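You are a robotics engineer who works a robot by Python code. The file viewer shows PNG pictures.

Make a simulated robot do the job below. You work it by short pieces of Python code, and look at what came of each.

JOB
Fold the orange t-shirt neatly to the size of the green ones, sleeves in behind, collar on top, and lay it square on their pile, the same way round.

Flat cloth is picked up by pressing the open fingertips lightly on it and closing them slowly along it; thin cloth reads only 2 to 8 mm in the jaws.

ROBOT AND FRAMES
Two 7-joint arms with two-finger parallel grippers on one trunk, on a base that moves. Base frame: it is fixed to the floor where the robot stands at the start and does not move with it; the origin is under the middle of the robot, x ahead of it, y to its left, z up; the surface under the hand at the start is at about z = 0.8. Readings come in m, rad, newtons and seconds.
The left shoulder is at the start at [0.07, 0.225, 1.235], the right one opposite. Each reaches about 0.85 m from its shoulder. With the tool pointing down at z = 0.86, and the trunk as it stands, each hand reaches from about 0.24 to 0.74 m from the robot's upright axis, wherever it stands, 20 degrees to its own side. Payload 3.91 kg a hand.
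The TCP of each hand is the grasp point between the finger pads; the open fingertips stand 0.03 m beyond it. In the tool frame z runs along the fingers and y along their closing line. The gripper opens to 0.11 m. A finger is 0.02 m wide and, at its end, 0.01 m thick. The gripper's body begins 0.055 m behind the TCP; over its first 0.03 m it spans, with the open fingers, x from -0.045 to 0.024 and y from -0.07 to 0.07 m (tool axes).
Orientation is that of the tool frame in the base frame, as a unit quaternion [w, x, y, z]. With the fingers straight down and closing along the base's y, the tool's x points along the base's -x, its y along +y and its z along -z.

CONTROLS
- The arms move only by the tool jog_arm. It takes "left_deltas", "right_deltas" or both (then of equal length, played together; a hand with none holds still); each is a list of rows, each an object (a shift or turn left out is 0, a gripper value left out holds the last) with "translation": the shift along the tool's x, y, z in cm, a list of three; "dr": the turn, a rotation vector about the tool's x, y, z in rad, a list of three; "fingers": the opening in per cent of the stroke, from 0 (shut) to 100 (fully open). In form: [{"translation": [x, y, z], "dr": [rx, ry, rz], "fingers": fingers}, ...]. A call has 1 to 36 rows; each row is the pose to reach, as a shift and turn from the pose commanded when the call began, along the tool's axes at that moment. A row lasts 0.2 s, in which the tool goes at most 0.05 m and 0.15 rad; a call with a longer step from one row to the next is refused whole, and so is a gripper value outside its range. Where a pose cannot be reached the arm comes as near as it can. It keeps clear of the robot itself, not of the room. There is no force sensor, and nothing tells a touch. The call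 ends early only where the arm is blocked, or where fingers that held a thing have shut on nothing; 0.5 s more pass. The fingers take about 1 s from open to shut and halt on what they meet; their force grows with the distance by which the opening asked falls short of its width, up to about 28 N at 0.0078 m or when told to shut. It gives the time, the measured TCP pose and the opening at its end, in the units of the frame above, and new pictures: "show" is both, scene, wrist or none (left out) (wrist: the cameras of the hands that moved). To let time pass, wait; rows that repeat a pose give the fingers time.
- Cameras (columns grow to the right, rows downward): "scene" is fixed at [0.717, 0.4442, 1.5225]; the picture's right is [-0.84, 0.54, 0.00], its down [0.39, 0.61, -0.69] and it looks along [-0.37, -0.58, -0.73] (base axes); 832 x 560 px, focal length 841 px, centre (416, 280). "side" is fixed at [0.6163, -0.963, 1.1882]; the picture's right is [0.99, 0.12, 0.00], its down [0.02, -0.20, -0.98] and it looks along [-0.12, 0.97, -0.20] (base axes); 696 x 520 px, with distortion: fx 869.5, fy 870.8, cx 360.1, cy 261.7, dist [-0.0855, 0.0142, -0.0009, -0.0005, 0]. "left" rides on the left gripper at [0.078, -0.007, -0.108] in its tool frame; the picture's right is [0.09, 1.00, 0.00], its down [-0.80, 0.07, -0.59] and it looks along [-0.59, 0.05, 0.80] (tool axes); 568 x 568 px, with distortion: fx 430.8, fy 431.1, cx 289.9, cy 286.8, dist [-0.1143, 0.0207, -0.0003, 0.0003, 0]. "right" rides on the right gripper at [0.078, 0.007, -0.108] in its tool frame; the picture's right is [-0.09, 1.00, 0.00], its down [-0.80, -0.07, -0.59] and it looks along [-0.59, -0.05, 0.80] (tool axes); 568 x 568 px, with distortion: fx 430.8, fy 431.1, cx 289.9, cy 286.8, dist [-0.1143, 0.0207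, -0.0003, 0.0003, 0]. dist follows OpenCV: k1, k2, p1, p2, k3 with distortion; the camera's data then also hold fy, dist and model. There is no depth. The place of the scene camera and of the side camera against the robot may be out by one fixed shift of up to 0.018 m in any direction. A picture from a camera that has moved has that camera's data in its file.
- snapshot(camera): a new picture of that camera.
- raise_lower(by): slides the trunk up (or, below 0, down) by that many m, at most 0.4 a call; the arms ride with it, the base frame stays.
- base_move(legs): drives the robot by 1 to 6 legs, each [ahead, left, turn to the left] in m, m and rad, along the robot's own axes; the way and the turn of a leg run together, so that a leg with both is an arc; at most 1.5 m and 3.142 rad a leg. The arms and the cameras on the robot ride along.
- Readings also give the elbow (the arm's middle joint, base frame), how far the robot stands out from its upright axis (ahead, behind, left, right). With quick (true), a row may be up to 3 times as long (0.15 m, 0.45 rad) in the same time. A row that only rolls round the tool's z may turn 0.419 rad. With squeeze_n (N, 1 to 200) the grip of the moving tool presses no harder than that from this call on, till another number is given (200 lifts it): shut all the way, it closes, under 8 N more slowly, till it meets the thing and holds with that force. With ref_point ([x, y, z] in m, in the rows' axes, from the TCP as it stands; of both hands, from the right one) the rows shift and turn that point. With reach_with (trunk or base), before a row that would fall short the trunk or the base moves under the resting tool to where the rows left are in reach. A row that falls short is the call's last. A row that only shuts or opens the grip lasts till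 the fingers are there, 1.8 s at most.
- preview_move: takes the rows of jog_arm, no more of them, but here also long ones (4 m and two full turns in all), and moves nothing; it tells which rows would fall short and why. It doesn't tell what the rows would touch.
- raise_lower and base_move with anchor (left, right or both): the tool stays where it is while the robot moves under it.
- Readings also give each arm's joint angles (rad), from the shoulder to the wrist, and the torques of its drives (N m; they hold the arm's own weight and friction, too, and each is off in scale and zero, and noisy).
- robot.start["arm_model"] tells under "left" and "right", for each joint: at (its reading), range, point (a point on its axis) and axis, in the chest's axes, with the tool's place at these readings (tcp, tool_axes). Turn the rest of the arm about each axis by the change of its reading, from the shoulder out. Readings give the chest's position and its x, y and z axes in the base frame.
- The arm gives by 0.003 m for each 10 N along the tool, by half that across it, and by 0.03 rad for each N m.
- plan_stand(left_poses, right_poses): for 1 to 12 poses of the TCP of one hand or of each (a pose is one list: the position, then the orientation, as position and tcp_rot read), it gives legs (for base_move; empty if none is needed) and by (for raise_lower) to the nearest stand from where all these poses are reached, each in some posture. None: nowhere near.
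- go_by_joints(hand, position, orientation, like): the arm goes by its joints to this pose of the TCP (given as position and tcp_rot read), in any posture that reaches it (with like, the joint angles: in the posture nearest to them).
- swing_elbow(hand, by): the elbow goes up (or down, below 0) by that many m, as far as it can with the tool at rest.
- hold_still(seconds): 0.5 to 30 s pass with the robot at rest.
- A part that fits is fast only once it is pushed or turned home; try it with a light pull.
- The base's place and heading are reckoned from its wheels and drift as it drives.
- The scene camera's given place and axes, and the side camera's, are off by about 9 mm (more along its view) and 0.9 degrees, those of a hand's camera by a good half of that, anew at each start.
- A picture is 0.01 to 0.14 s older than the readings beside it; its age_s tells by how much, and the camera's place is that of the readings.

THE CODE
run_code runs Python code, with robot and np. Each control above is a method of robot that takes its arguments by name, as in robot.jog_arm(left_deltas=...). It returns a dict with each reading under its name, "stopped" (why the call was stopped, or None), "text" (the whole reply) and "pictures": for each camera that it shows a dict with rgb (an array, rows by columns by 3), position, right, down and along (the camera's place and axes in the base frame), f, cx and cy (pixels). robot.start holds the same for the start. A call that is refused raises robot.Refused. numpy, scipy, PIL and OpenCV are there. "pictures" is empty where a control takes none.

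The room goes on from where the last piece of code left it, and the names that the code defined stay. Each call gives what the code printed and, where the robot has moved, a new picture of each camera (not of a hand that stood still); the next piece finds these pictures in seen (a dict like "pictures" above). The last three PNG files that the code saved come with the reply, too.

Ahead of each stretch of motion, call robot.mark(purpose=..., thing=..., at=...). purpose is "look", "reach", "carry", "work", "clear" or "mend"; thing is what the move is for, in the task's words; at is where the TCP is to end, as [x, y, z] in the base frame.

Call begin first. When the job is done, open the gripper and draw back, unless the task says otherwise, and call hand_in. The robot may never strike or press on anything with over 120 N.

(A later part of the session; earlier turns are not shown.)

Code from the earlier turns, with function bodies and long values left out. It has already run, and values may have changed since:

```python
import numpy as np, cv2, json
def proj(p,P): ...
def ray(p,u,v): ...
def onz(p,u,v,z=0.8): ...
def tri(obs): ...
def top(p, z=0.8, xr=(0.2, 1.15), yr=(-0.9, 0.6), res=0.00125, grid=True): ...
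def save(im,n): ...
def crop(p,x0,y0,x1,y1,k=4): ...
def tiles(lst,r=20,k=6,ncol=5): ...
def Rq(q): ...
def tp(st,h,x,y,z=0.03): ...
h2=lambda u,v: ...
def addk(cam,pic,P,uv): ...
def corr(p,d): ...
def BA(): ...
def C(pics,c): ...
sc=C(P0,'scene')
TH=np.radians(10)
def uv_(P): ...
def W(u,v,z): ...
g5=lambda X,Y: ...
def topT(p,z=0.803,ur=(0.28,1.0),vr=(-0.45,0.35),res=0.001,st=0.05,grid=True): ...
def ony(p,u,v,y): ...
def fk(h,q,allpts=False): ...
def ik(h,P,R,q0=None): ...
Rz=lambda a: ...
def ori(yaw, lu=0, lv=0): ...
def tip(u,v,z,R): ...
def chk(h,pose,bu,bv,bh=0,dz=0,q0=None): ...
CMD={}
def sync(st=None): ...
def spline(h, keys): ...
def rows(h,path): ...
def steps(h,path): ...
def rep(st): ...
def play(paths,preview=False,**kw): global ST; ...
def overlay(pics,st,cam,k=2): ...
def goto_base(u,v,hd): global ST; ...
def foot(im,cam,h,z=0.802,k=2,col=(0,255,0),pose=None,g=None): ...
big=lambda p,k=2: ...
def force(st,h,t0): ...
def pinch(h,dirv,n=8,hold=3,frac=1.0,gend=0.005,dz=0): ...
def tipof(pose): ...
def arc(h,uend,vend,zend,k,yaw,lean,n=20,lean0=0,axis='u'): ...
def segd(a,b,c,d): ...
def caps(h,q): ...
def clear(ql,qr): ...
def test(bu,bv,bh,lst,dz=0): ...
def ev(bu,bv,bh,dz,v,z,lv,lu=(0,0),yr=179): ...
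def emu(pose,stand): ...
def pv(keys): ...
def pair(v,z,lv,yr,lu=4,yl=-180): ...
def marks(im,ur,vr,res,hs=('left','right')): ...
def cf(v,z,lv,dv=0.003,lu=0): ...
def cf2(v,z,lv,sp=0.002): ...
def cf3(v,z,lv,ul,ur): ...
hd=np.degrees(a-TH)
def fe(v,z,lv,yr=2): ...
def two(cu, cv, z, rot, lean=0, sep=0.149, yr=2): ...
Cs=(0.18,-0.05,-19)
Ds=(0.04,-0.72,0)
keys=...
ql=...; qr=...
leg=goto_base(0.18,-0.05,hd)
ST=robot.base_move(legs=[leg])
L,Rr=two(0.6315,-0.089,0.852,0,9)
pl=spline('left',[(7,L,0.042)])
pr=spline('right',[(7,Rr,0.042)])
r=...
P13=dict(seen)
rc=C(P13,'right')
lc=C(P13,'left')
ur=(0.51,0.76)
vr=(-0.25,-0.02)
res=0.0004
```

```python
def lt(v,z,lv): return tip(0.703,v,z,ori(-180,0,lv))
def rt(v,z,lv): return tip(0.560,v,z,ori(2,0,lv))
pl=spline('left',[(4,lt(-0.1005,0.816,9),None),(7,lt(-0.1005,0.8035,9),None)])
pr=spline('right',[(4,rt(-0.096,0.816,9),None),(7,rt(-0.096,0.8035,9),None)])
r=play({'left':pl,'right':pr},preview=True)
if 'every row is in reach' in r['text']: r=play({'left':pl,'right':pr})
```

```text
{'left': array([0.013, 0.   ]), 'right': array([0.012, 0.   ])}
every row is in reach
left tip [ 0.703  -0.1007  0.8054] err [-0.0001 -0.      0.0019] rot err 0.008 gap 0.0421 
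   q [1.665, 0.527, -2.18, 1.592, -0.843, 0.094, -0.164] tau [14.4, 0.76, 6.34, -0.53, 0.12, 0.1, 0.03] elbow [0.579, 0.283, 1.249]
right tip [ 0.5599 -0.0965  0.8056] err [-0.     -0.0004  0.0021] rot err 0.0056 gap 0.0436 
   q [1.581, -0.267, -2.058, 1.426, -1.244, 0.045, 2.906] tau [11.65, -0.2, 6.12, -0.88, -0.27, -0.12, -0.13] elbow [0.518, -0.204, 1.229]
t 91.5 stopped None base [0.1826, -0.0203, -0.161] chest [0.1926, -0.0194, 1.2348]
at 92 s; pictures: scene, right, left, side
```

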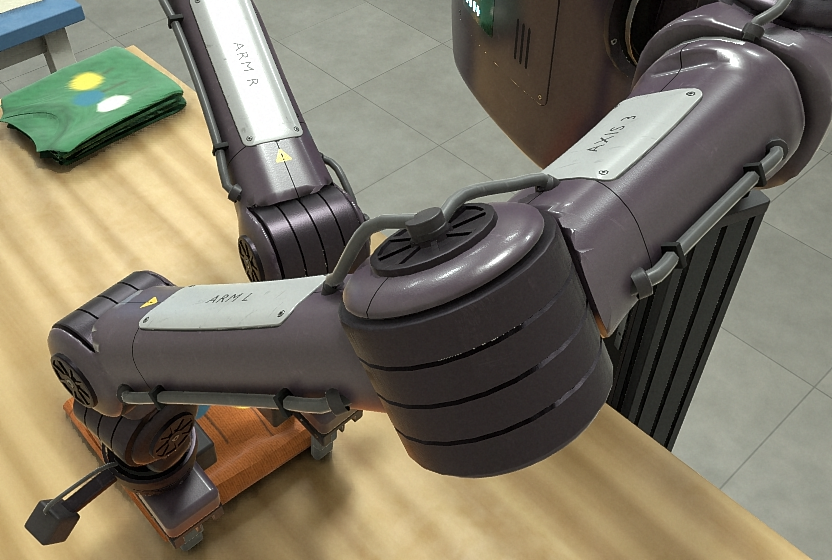

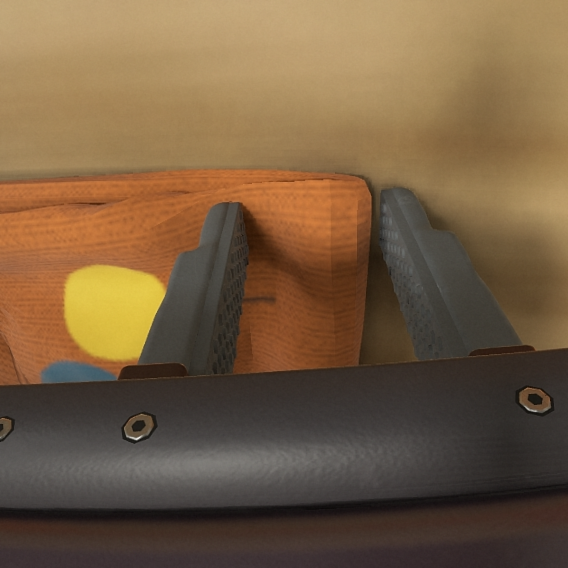

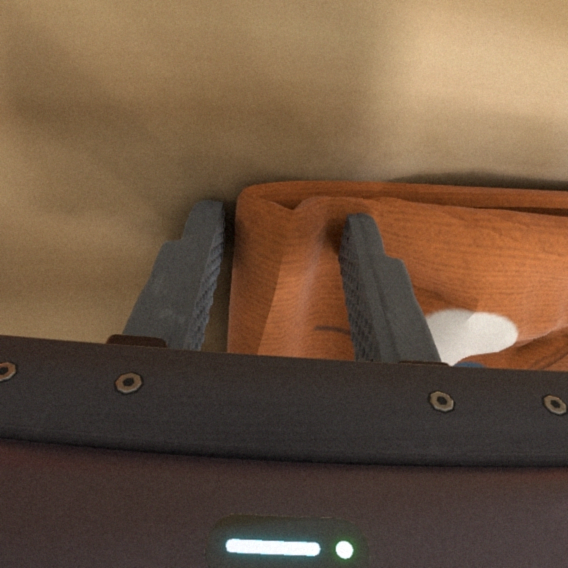

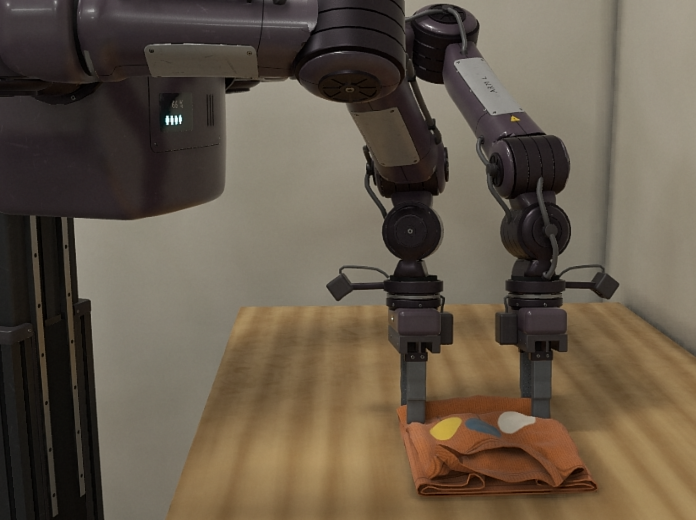

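```python
def scoop(f,vc,zc,l0=9,l1=14,g0=0.042,n=8,gend=0.012):
    vi=vc-g0/2*np.cos(np.radians(l0)); zi=zc+g0/2*np.sin(np.radians(l0)); out=[]
    for i in range(1,n+1):
        g=g0*(1-i/n); ge=max(g,gend); l=l0+(l1-l0)*min(1,(g0-ge)/(g0-gend))+0.05*i
        out.append(f(vi+ge/2*np.cos(np.radians(l))-0.0002*i,zi-ge/2*np.sin(np.radians(l)),l)+(g,))
    return out
pl=scoop(lt,-0.1005,0.8035);pr=scoop(rt,-0.096,0.8035)
r=play({'left':pl,'right':pr},preview=True)
if 'every row is in reach' in r['text']: r=play({'left':pl,'right':pr})
```

```text
{'left': array([0.002, 0.016]), 'right': array([0.002, 0.016])}
every row is in reach
left tip [ 0.7023 -0.1167  0.8069] err [-0.0006  0.0005  0.0015] rot err 0.0075 gap 0.0079 
   q [1.641, 0.564, -2.157, 1.602, -0.77, 0.093, -0.19] tau [14.93, 0.48, 6.74, -0.83, 0.48, -0.29, 0.05] elbow [0.575, 0.293, 1.242]
right tip [ 0.5594 -0.1124  0.8078] err [-0.0007  0.0001  0.0025] rot err 0.0076 gap 0.0086 
   q [1.592, -0.307, -2.082, 1.405, -1.306, 0.047, 2.913] tau [11.28, 0.21, 5.74, -0.56, -0.26, -0.08, -0.09] elbow [0.516, -0.192, 1.231]
t 99.2 stopped None base [0.1826, -0.0203, -0.162] chest [0.1921, -0.0192, 1.2347]
at 99 s; pictures: scene, right, left, side
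```

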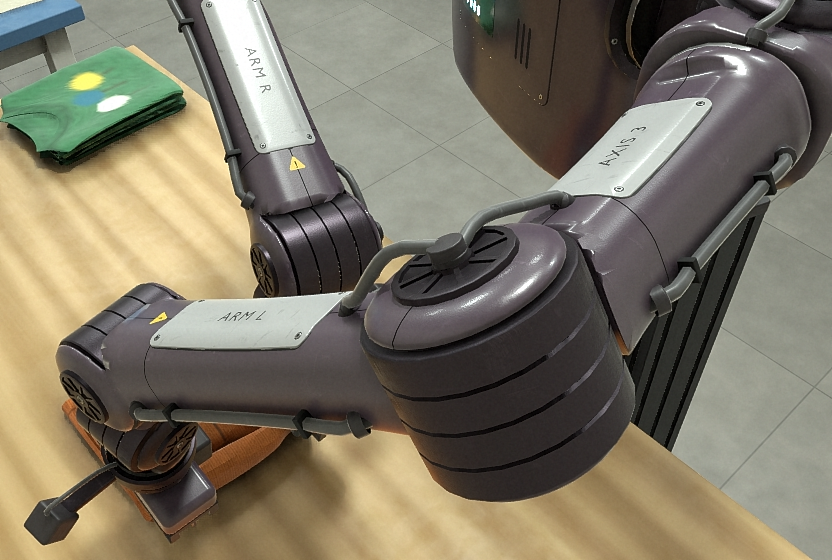

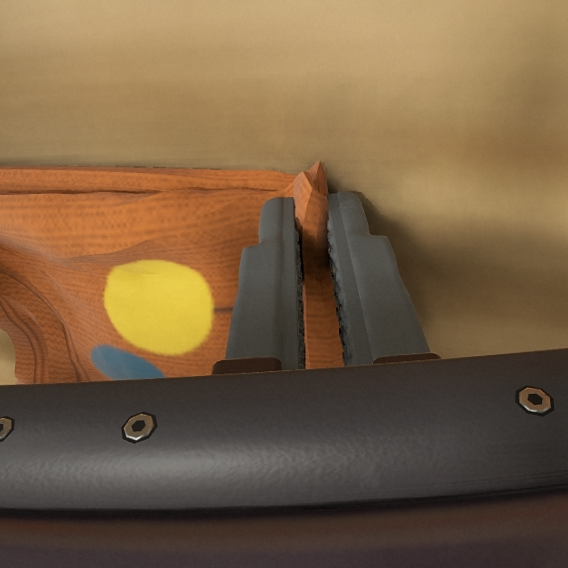

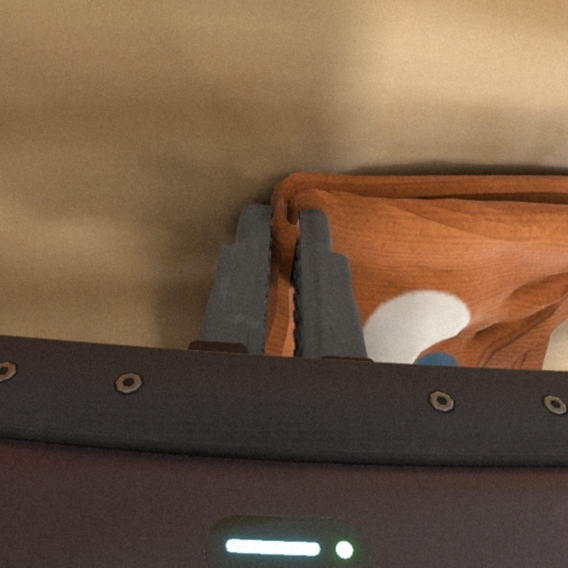

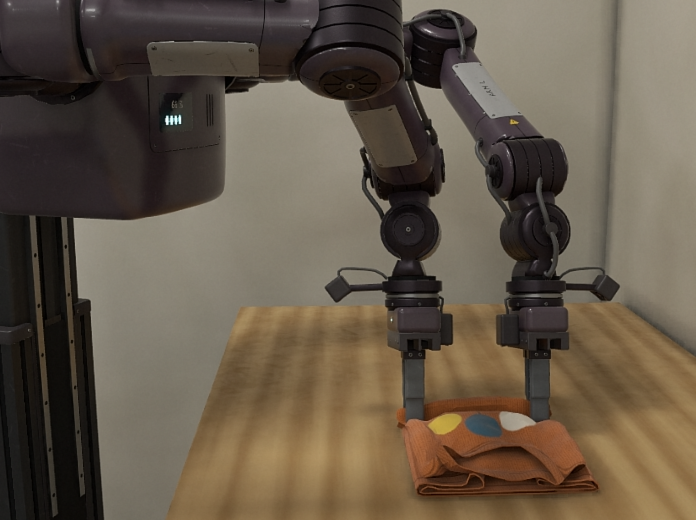

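```python
tl,tr_=tipof(CMD['left']),tipof(CMD['right']);c0=(tl+tr_)/2;half=(tl-tr_)[:2]/2;print(c0,half)
def two2(cu,cv,z,rot,lean,ex=0.0):
    a=np.radians(rot); Rr=Rz(a); d=Rr[:2,:2]@(half*(1+ex/np.linalg.norm(half)))
    return tip(cu+d[0],cv+d[1],z,Rr@ori(-180,0,lean)),tip(cu-d[0],cv-d[1],z,Rr@ori(2,0,lean))
x,y,a=ST['robot x, y, heading'];b=uv_([x,y,0]);hd=np.degrees(a-TH)
cu,cv=b[0]+0.53*np.cos(np.radians(hd)),b[1]+0.53*np.sin(np.radians(hd))
K=[(4,two2(0.6315,-0.120,0.845,0,14)),(9,two2(0.6315,-0.150,0.915,0,10,0.001)),(14,two2(0.635,-0.195,0.98,5,4,0.002)),(21,two2(0.655,-0.218,1.04,38,0,0.002)),(29,two2(cu,cv,1.06,90+hd,0,0.002))]
pl=spline('left',[(t,p[0],None) for t,p in K]);pr=spline('right',[(t,p[1],None) for t,p in K])
r=play({'left':pl,'right':pr},preview=True)
if 'every row is in reach' in r['text']:
    robot.mark(purpose='carry',thing='folded orange t-shirt',at=W(0.38,-0.67,0.87).tolist())
    r=play({'left':pl,'right':pr})
```

```text
[ 0.6315 -0.1148  0.8053] [ 0.0715 -0.0022]
{'left': array([0.018, 0.101]), 'right': array([0.018, 0.101])}
every row is in reach
left tip [ 0.7025 -0.1587  1.0599] err [-0.0004 -0.0006 -0.0001] rot err 0.0045 gap 0.0076 
   q [2.222, 0.23, -2.136, 1.496, -1.227, 0.656, 1.197] tau [16.45, 2.16, 5.94, -4.59, -0.16, 0.03, 0.13] elbow [0.54, 0.204, 1.405]
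right tip [ 0.6494 -0.2969  1.0608] err [-0.0008 -0.0015  0.0008] rot err 0.0033 gap 0.0079 
   q [2.26, 0.248, -2.173, 1.546, -1.182, 0.667, 1.197] tau [15.81, 1.14, 6.1, -4.83, -0.36, -0.07, -0.12] elbow [0.444, -0.348, 1.413]
t 105.3 stopped None base [0.1826, -0.0203, -0.162] chest [0.1935, -0.0212, 1.2344]
at 105 s; pictures: scene, right, left, side
```

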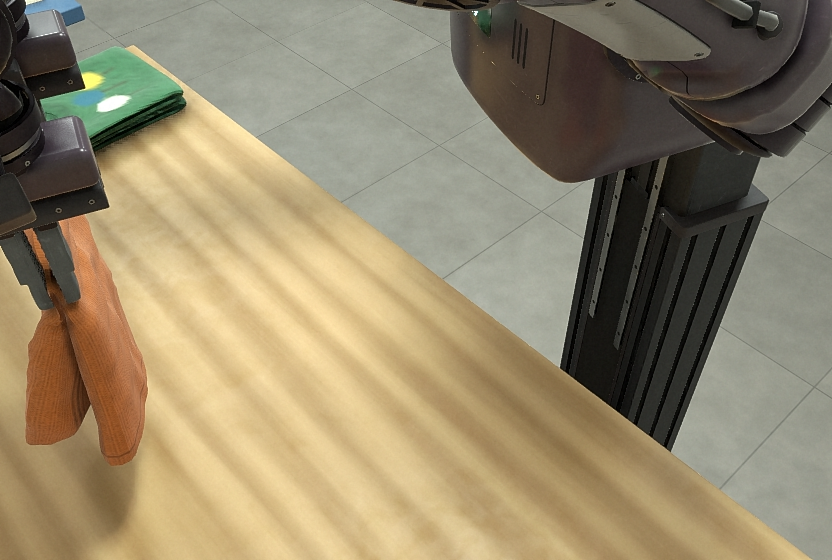

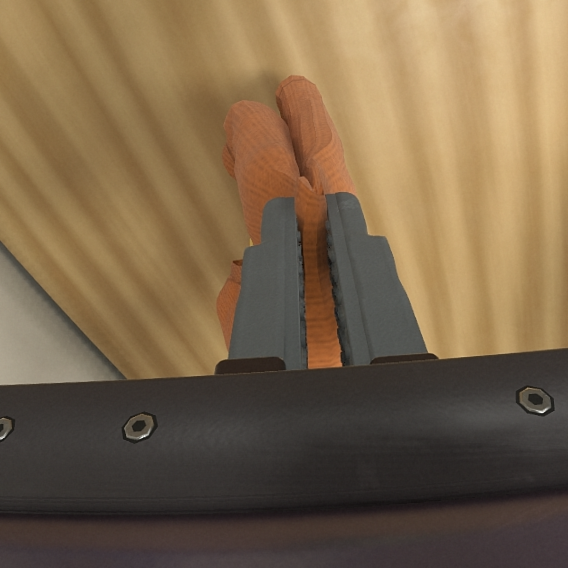

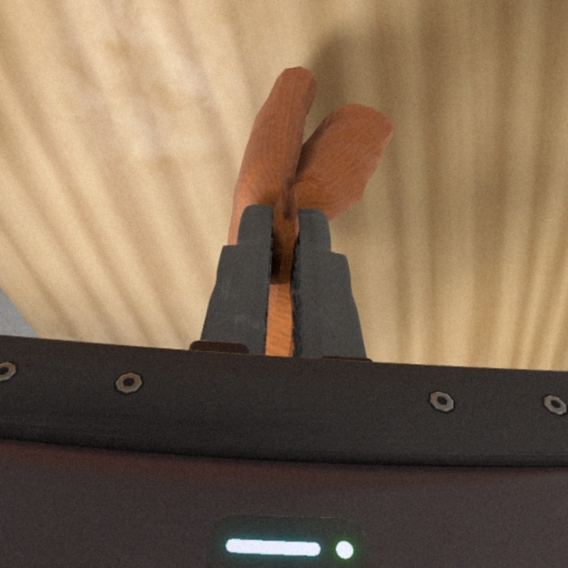

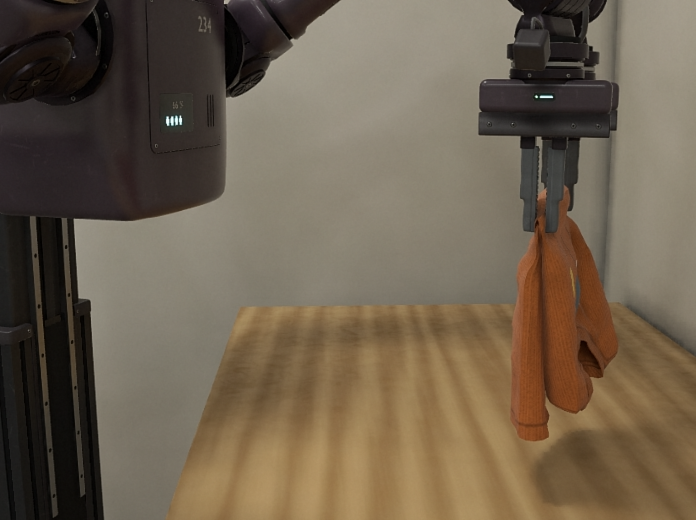

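```python
P14=dict(seen);S14=ST
rc=C(P14,'right');lc=C(P14,'left');sc14=C(P14,'scene');sd14=C(P14,'side')
save(np.hstack([crop(P14['side'],470,160,660,460,3),crop(P14['scene'],0,190,190,490,3)]),'a.png')
for nm,o in[('hem right',[(sd14,533,439),(rc,295,76)]),('shoulder right',[(sd14,574,412),(rc,245,101)]),('hem left',[(sc14,120,465),(lc,297,68)]),('shoulder left',[(sc14,45,444),(lc,372,107)])]:
    X,e=tri(o);print(nm,uv_(X),np.round(e,4))
```

```text
hem right [ 0.6486 -0.3085  0.8646] [0.0007 0.0007]
shoulder right [ 0.6843 -0.3113  0.8914] [0.0002 0.0002]
hem left [ 0.7189 -0.1364  0.8795] [0.0033 0.0033]
shoulder left [ 0.7592 -0.1625  0.9247] [0.0033 0.0033]
at 105 s; pictures: a.png
```

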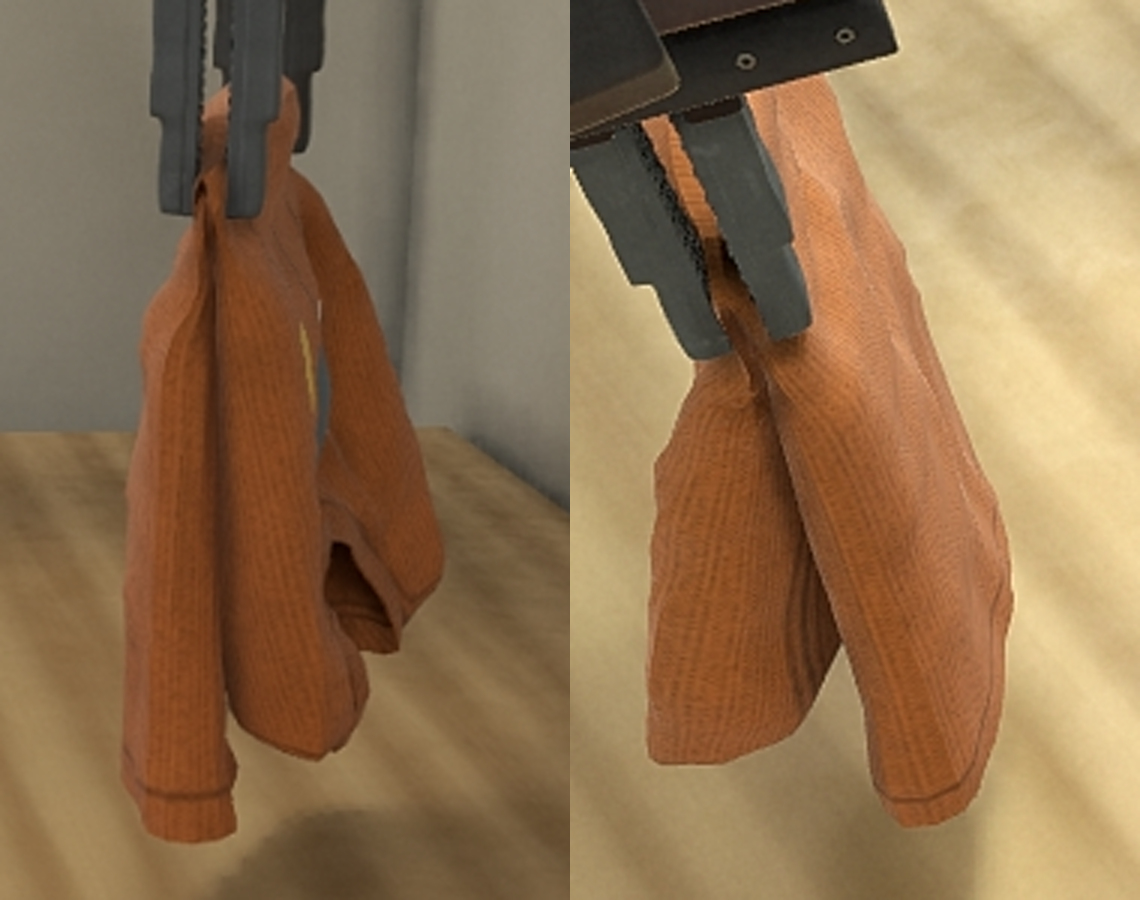

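```python
print('white leg behind',uv_(onz(sc,728,70,0)))
wl=uv_(onz(sc,728,70,0))
if np.hypot(wl[0]-0.02,wl[1]+0.73)>0.6:
    leg=goto_base(0.025,-0.735,0);print(leg)
    ST=robot.base_move(legs=[leg]);sync();rep(ST)
    pp={c:robot.snapshot(camera=c)['pictures'][c] for c in('left','right')}
```

```text
white leg behind [-1.5626 -0.732   0.    ]
[-0.03489366259252147, -0.7022979992701489, 0.33653292519943295]
left tip [ 0.5576 -0.6509  1.06  ] err [0. 0. 0.] rot err 0.0 gap 0.0076 
   q [2.222, 0.23, -2.136, 1.494, -1.229, 0.658, 1.194] tau [16.09, 2.63, 6.49, -4.15, -0.17, -0.05, 0.17] elbow [0.417, -0.375, 1.405]
right tip [ 0.5499 -0.7989  1.0605] err [0. 0. 0.] rot err 0.0 gap 0.0076 
   q [2.258, 0.248, -2.173, 1.548, -1.182, 0.665, 1.199] tau [15.64, 2.3, 6.13, -4.27, -0.34, -0.14, -0.08] elbow [0.498, -0.929, 1.413]
t 111.4 stopped None base [0.1563, -0.6936, 0.158] chest [0.1581, -0.6959, 1.2344]
at 112 s; pictures: scene, right, left, side
```

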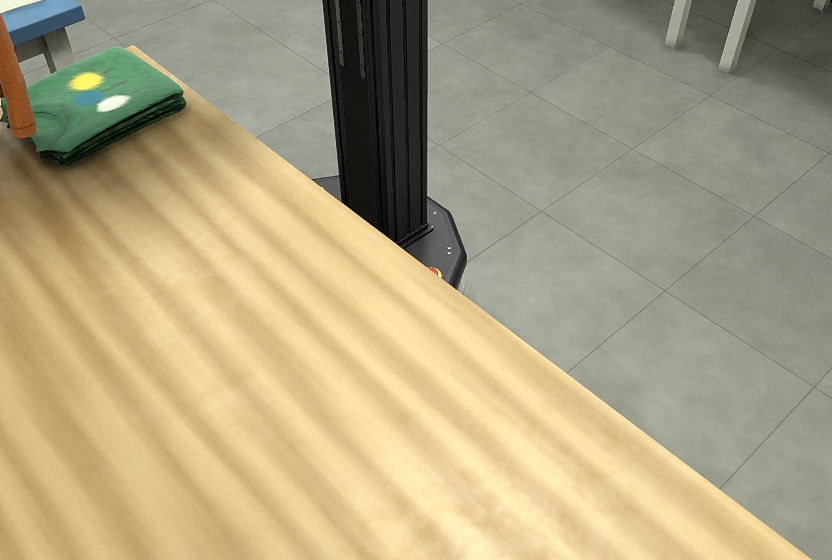

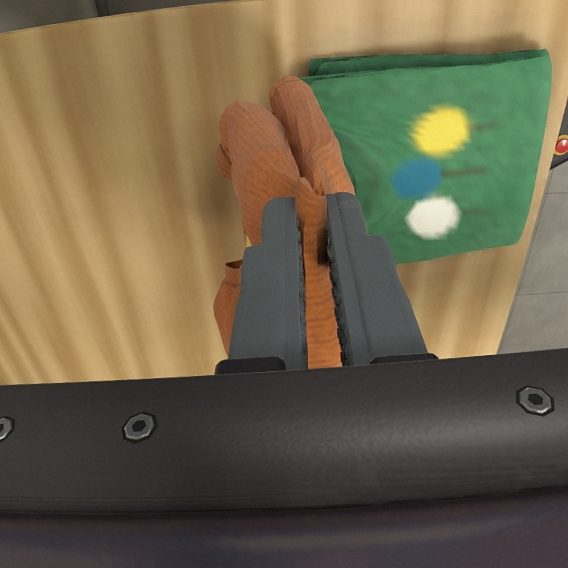

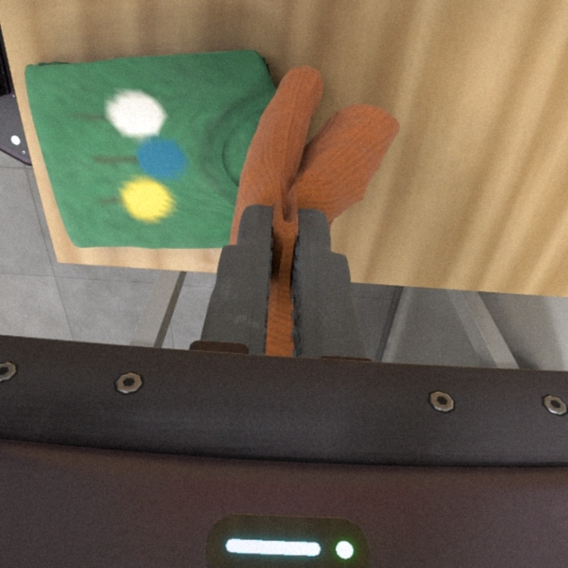

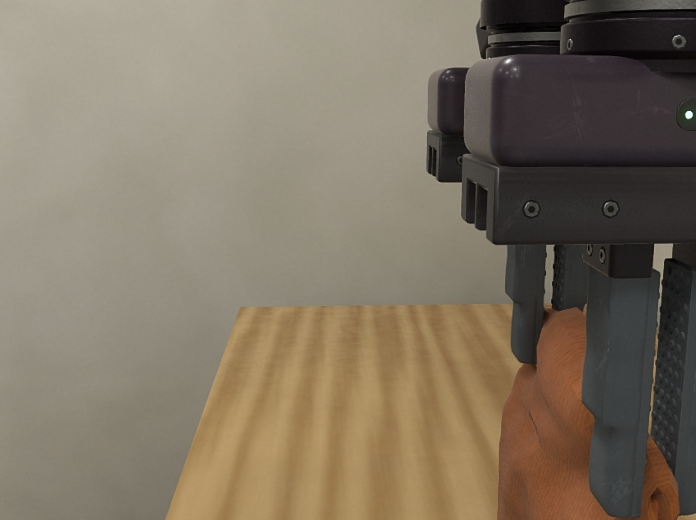

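```python
P15=dict(seen);S15=ST
rc=C(P15,'right');lc=C(P15,'left')
def blob(p,u,v,kind,r=40):
    im=p['rgb'].astype(float);R_,G_,B_=im[...,0],im[...,1],im[...,2]
    m={'y':(R_>150)&(G_>150)&(B_<120)&(R_>0.85*G_),'w':(R_>170)&(B_>160),'b':(B_>G_*1.05)&(B_>R_*1.4)}[kind]
    yy,xx=np.mgrid[:im.shape[0],:im.shape[1]];m&=np.hypot(xx-u,yy-v)<r
    return xx[m].mean(),yy[m].mean()
for k,a_,b_ in[('y',(441,131),(147,200)),('w',(433,217),(135,113)),('b',(417,177),(162,158))]:
    X,e=tri([(rc,*blob(P15['right'],*a_,k)),(lc,*blob(P15['left'],*b_,k))]);print(k,uv_(X),np.round(e,4))
for nm,a_,b_ in[('nearR',(548,53),(76,246)),('nearL',(518,243),(27,68))]:
    X,e=tri([(rc,*a_),(lc,*b_)]);print(nm,uv_(X),np.round(e,4))
print('table corner',uv_(onz(lc,57,262,0.8)),'edges',uv_(onz(lc,400,286,0.8)),uv_(onz(lc,8,40,0.8)),uv_(onz(rc,498,352,0.8)),uv_(onz(rc,100,15,0.8)))
ur=(0.28,0.68);vr=(-0.92,-0.58);res=0.0006
save(np.hstack([topT(c,0.826,ur,vr,res,st=0.05) for c in(lc,rc)]),'a.png')
```

```text
y [ 0.4341 -0.7553  0.8318] [0.0015 0.0015]
w [ 0.4335 -0.677   0.8333] [0.0014 0.0014]
b [ 0.451  -0.7146  0.8318] [0.0014 0.0014]
nearR [ 0.3525 -0.813   0.828 ] [0.0019 0.0019]
nearL [ 0.3455 -0.6422  0.8329] [0.0002 0.0002]
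table corner [ 0.3069 -0.8546  0.8   ] edges [ 0.7001 -0.8596  0.8   ] [ 0.3142 -0.6252  0.8   ] [ 0.3131 -0.4564  0.8   ] [ 0.7051 -0.8625  0.8   ]
at 112 s; pictures: a.png
```

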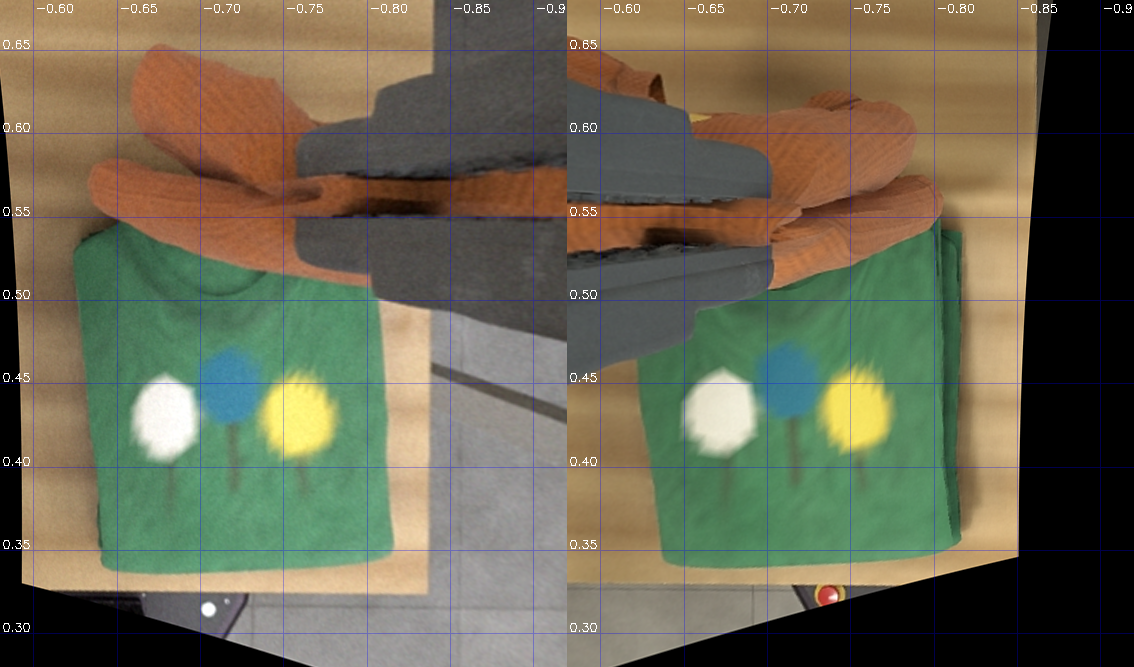

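```python
z=0.832
print('top left edge',[uv_(onz(lc,*p,z))[:2] for p in((28,69),(140,59),(256,51))])
print('top right edge',[uv_(onz(rc,*p,z))[:2] for p in((548,54),(430,66),(308,77))])
print('near edge',[uv_(onz(rc,*p,0.826))[:2] for p in((551,62),(544,150),(521,238))],[uv_(onz(lc,*p,0.826))[:2] for p in((26,72),(42,160),(72,243))])
print('lower right edge',[uv_(onz(rc,*p,0.806))[:2] for p in((540,50),(420,54),(311,59))])
print('hem right',uv_(onz(rc,290,76,0.865)),'hem left',uv_(onz(lc,305,67,0.868)))
ur=(0.3,0.62);vr=(-0.88,-0.58);res=0.0005
save(np.hstack([topT(c,z,ur,vr,res,st=0.02) for c in(lc,rc)]),'a.png')
```

```text
top left edge [array([ 0.3455, -0.6431]), array([ 0.4399, -0.6337]), array([ 0.5307, -0.6236])]
top right edge [array([ 0.3567, -0.8131]), array([ 0.4496, -0.8069]), array([ 0.5434, -0.8042])]
near edge [array([ 0.3496, -0.8061]), array([ 0.3387, -0.7331]), array([ 0.3399, -0.6436])] [array([ 0.3397, -0.6466]), array([ 0.3358, -0.7233]), array([ 0.3456, -0.8115])]
lower right edge [array([ 0.3501, -0.8123]), array([ 0.451 , -0.8121]), array([ 0.5396, -0.8134])]
hem right [ 0.5567 -0.8116  0.865 ] hem left [ 0.5679 -0.6272  0.868 ]
at 112 s; pictures: a.png
```

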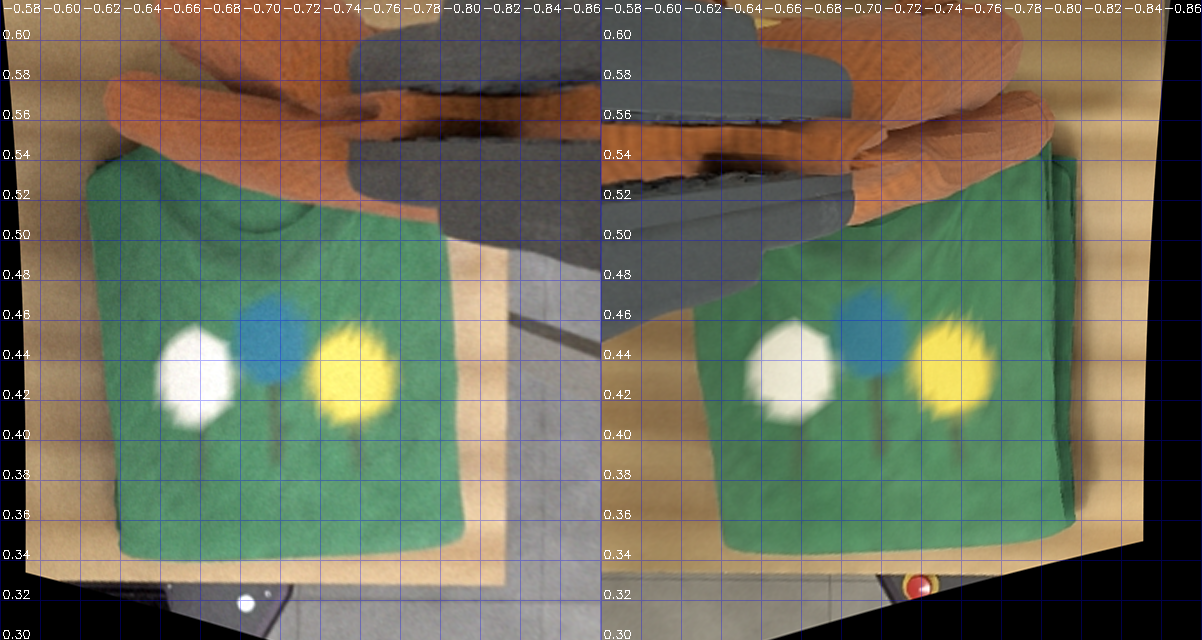

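```python
vline=lambda u:-0.722+(u-0.45)*np.tan(np.radians(2.5))
def lay(u,z,lean,ex=0.002): return two2(u,vline(u),z,92.5,lean,ex)
K1=[(4,lay(0.558,1.032,0)),(8,lay(0.532,1.012,2)),(14,lay(0.472,0.972,8))]
K2=[(20,lay(0.418,0.915,14)),(25,lay(0.387,0.868,18)),(29,lay(0.3735,0.843,20)),(33,lay(0.365,0.852,8)),(36,lay(0.31,0.852,0))]
pl=spline('left',[(t,p[0],None) for t,p in K1+K2]);pr=spline('right',[(t,p[1],None) for t,p in K1+K2])
r=play({'left':pl,'right':pr},preview=True)
```

```text
{'left': array([0.024, 0.069]), 'right': array([0.024, 0.069])}
every row is in reach
at 112 s; pictures: scene, side
```

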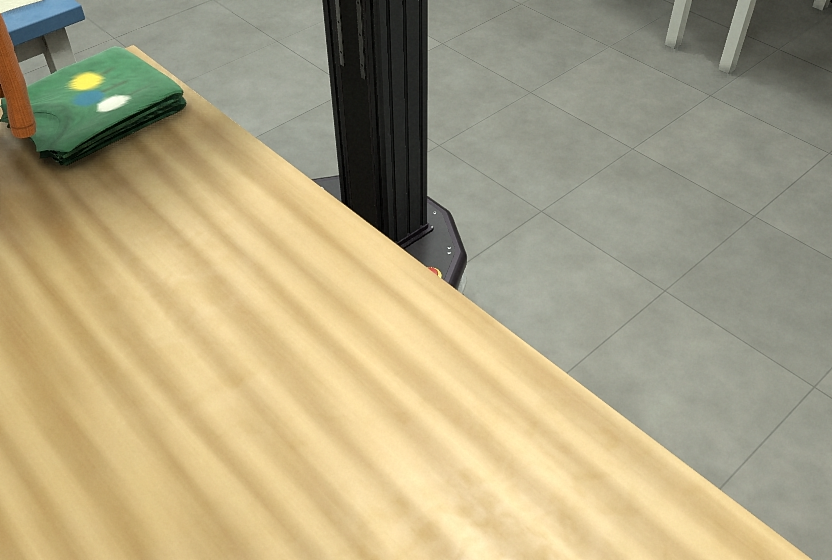

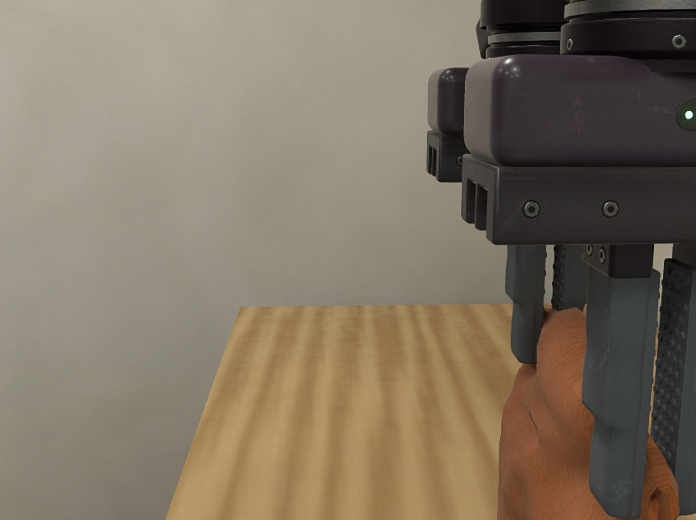

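```python
pl=spline('left',[(t,p[0],None) for t,p in K1]);pr=spline('right',[(t,p[1],None) for t,p in K1])
robot.mark(purpose='carry',thing='folded orange t-shirt onto the green pile',at=K2[2][1][0][0].tolist())
r=play({'left':pl,'right':pr})
```

```text
left tip [ 0.4706 -0.649   0.9718] err [-0.0004 -0.0015 -0.0002] rot err 0.0088 gap 0.0076 
   q [2.122, 0.396, -2.077, 2.007, -1.117, 0.208, 1.614] tau [13.63, 0.97, 6.95, -2.74, -0.31, -0.06, 0.07] elbow [0.414, -0.328, 1.375]
right tip [ 0.4725 -0.7958  0.972 ] err [-0.0004 -0.0014 -0.    ] rot err 0.0042 gap 0.0076 
   q [2.169, 0.394, -2.138, 2.014, -1.042, 0.223, 1.466] tau [12.99, 0.67, 6.74, -3.01, -0.24, -0.11, -0.14] elbow [0.51, -0.97, 1.3851]
t 115.4 stopped None base [0.1563, -0.6939, 0.158] chest [0.1574, -0.6975, 1.234]
at 116 s; pictures: scene, right, left, side
```

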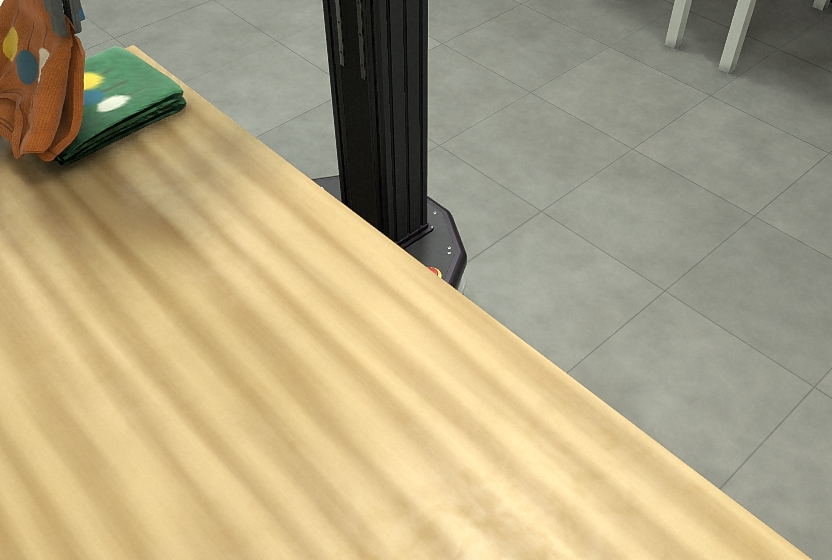

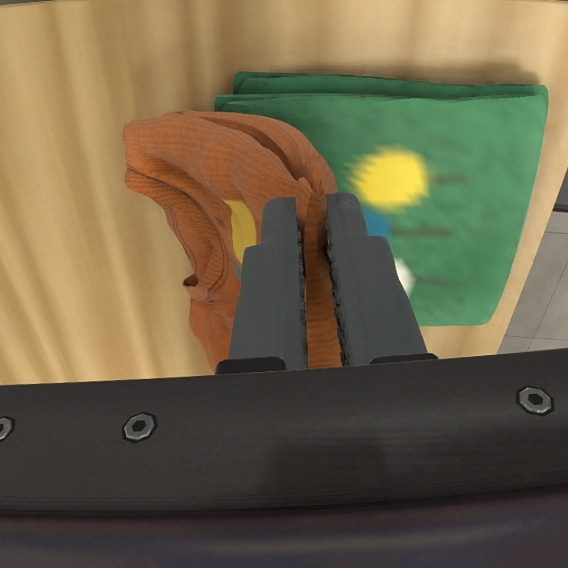

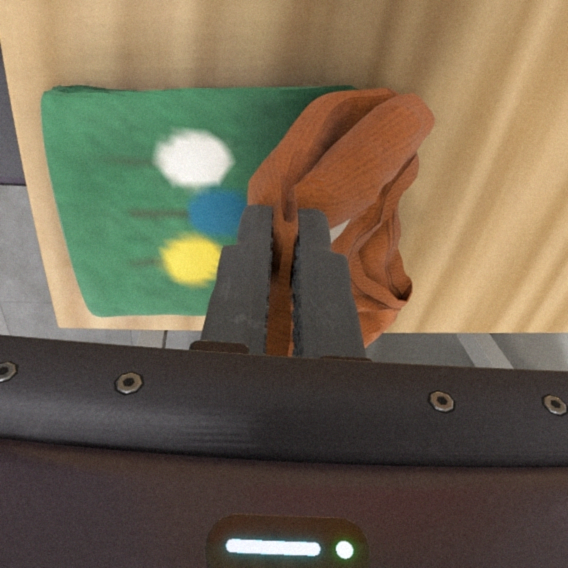

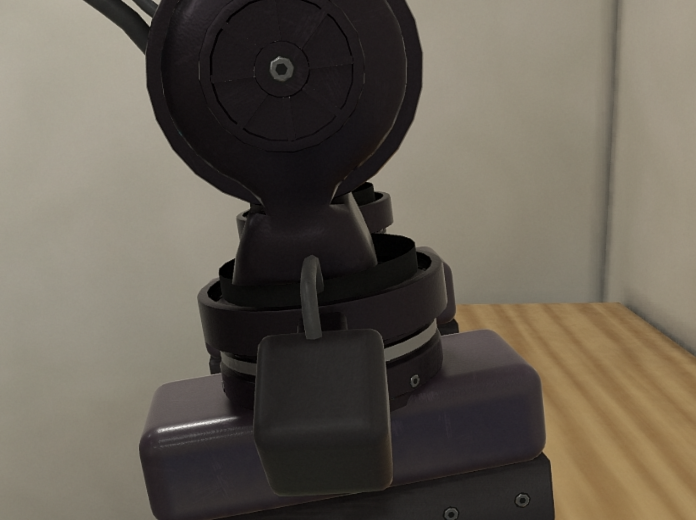

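```python
P16=dict(seen);S16=ST
rc=C(P16,'right');lc=C(P16,'left')
save(crop(P16['scene'],0,0,200,190,5),'a.png')
save(np.hstack([crop(P16['left'],220,60,460,360,3),crop(P16['right'],100,60,340,360,3)]),'b.png')
ur=(0.3,0.64);vr=(-0.88,-0.58);res=0.0005
save(np.hstack([topT(c,0.832,ur,vr,res,st=0.02) for c in(lc,rc)]),'c.png')
```

```text
at 116 s; pictures: a.png, b.png, c.png
```

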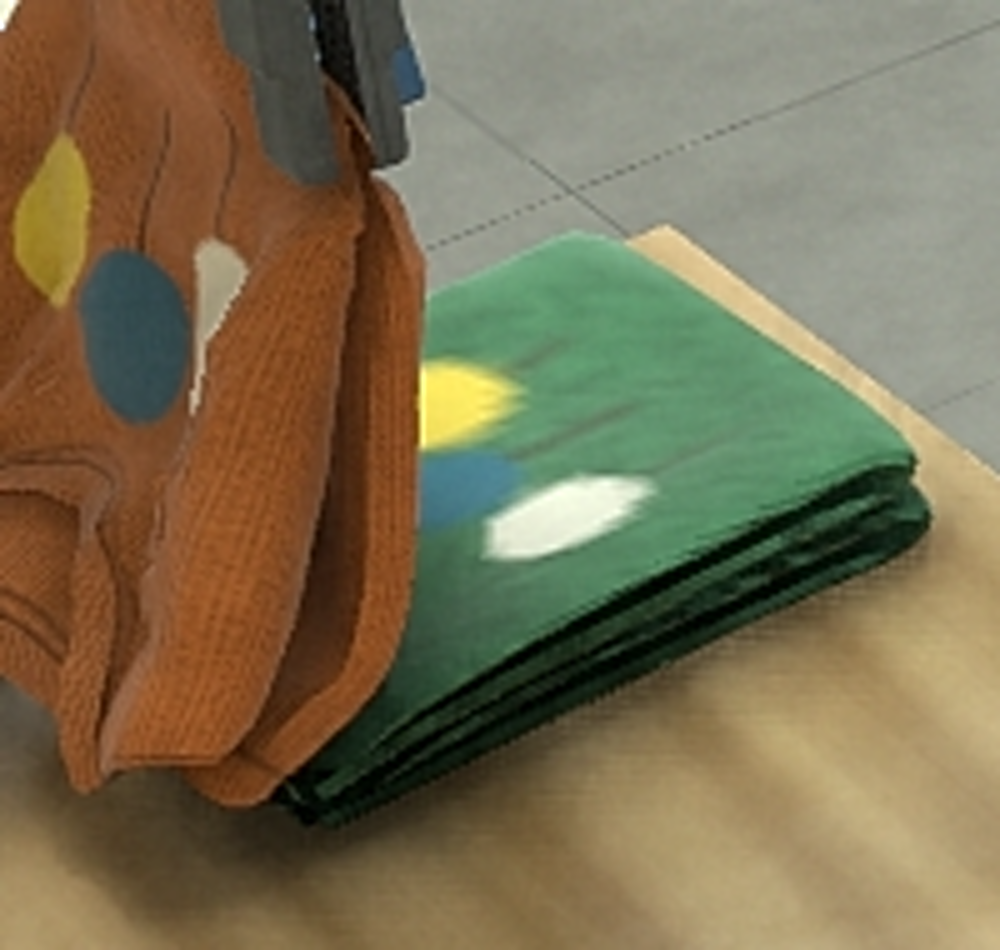

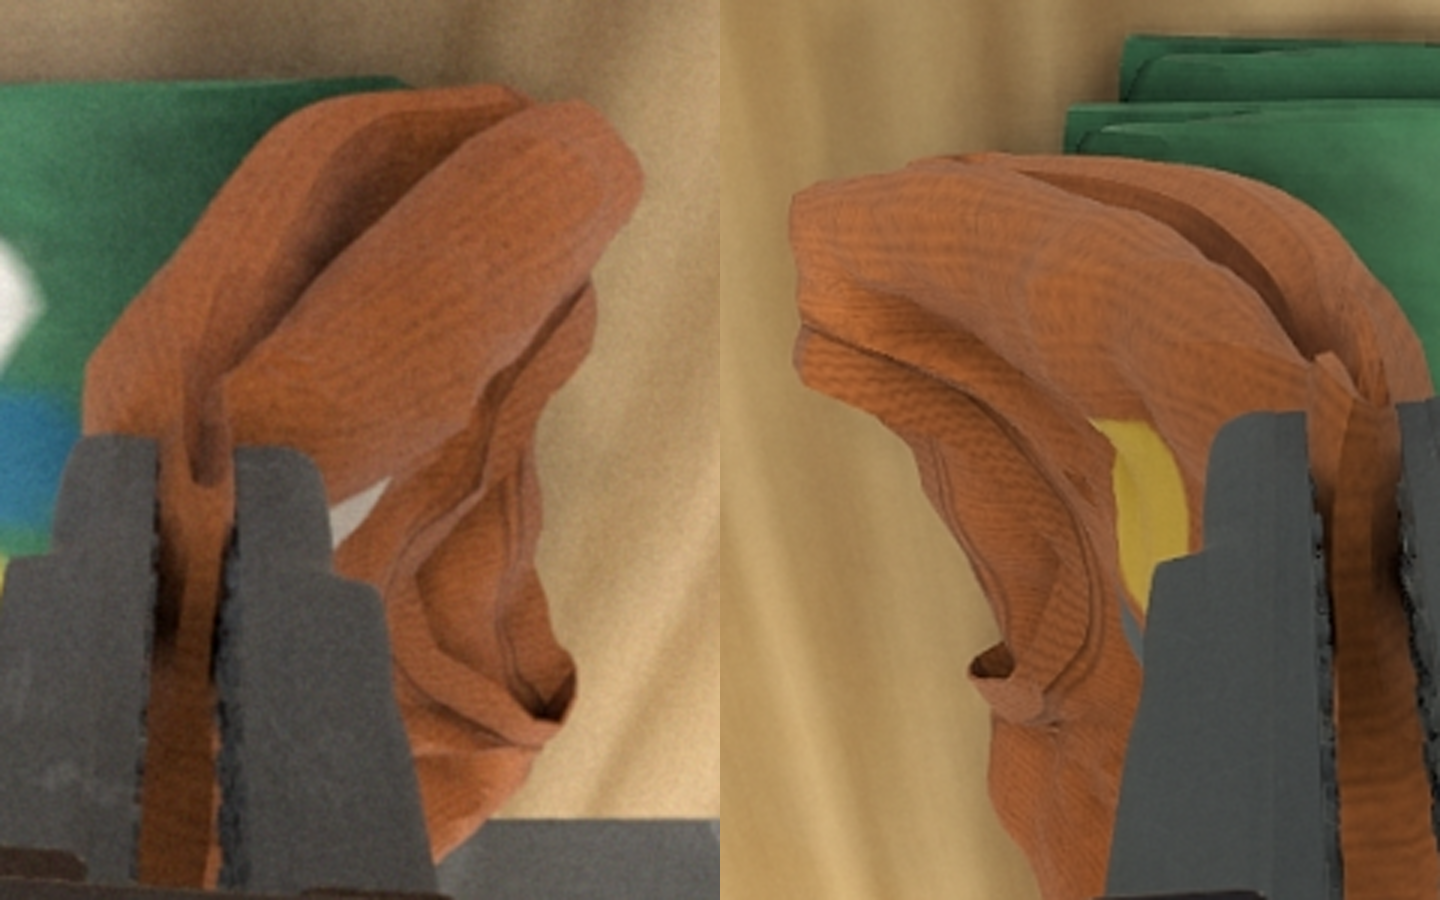

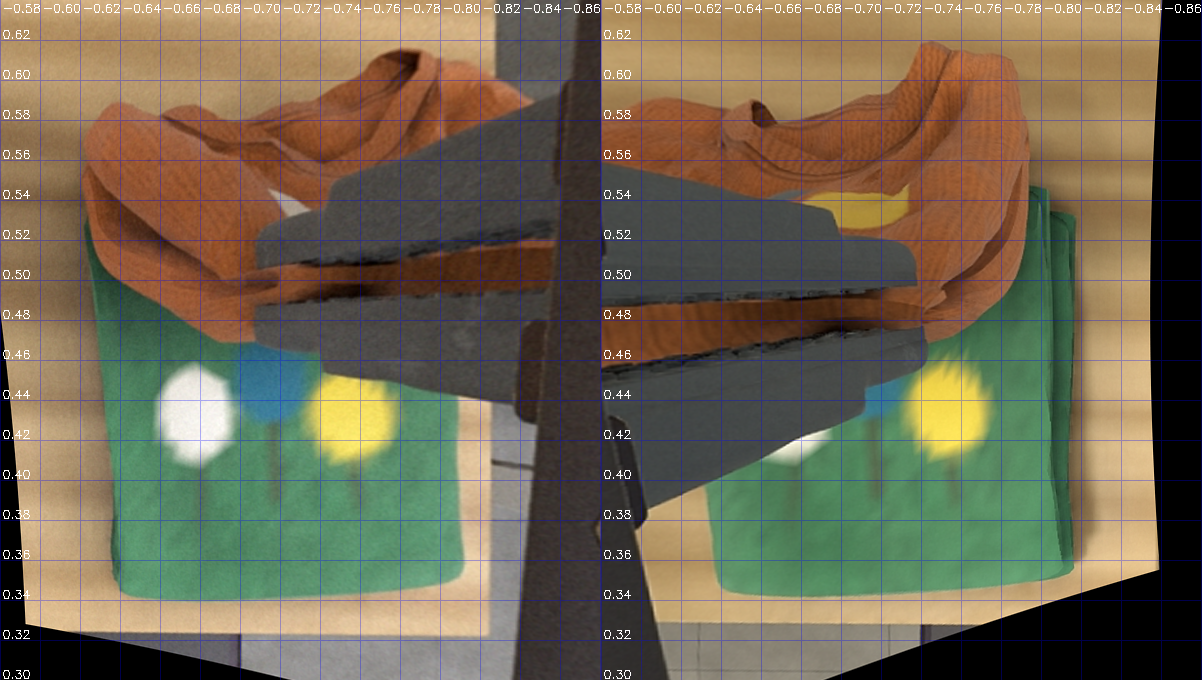

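```python
print(ST['time'],tipof(CMD['left']),tipof(CMD['right']))
K2=[(6,lay(0.418,0.918,14)),(11,lay(0.387,0.868,18)),(15,lay(0.3735,0.844,20))]
pl=spline('left',[(t,p[0],None) for t,p in K2]);pr=spline('right',[(t,p[1],None) for t,p in K2])
r=play({'left':pl,'right':pr},preview=True)
if 'every row is in reach' in r['text']:
    robot.mark(purpose='carry',thing='folded orange t-shirt onto the green pile',at=pl[-1][0].tolist())
    r=play({'left':pl,'right':pr})
```

```text
115.4 [ 0.4711 -0.6475  0.972 ] [ 0.4729 -0.7946  0.972 ]
{'left': array([0.017, 0.023]), 'right': array([0.017, 0.023])}
every row is in reach
left tip [ 0.3723 -0.6532  0.8441] err [-0.0003 -0.0014  0.0001] rot err 0.0034 gap 0.0076 
   q [1.84, 0.136, -2.246, 2.246, -1.068, -0.466, 2.073] tau [11.69, 1.94, 5.31, 1.18, -0.35, -0.08, 0.08] elbow [0.47, -0.394, 1.303]
right tip [ 0.3746 -0.8     0.8441] err [ 0.0002 -0.0012  0.0001] rot err 0.0034 gap 0.0079 
   q [1.833, 0.26, -2.272, 2.283, -1.009, -0.529, 1.806] tau [11.35, 0.2, 5.23, 1.55, -0.35, -0.14, -0.07] elbow [0.5499, -0.926, 1.299]
t 119.3 stopped None base [0.1563, -0.6939, 0.158] chest [0.1569, -0.6977, 1.2355]
at 119 s; pictures: scene, right, left, side
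```

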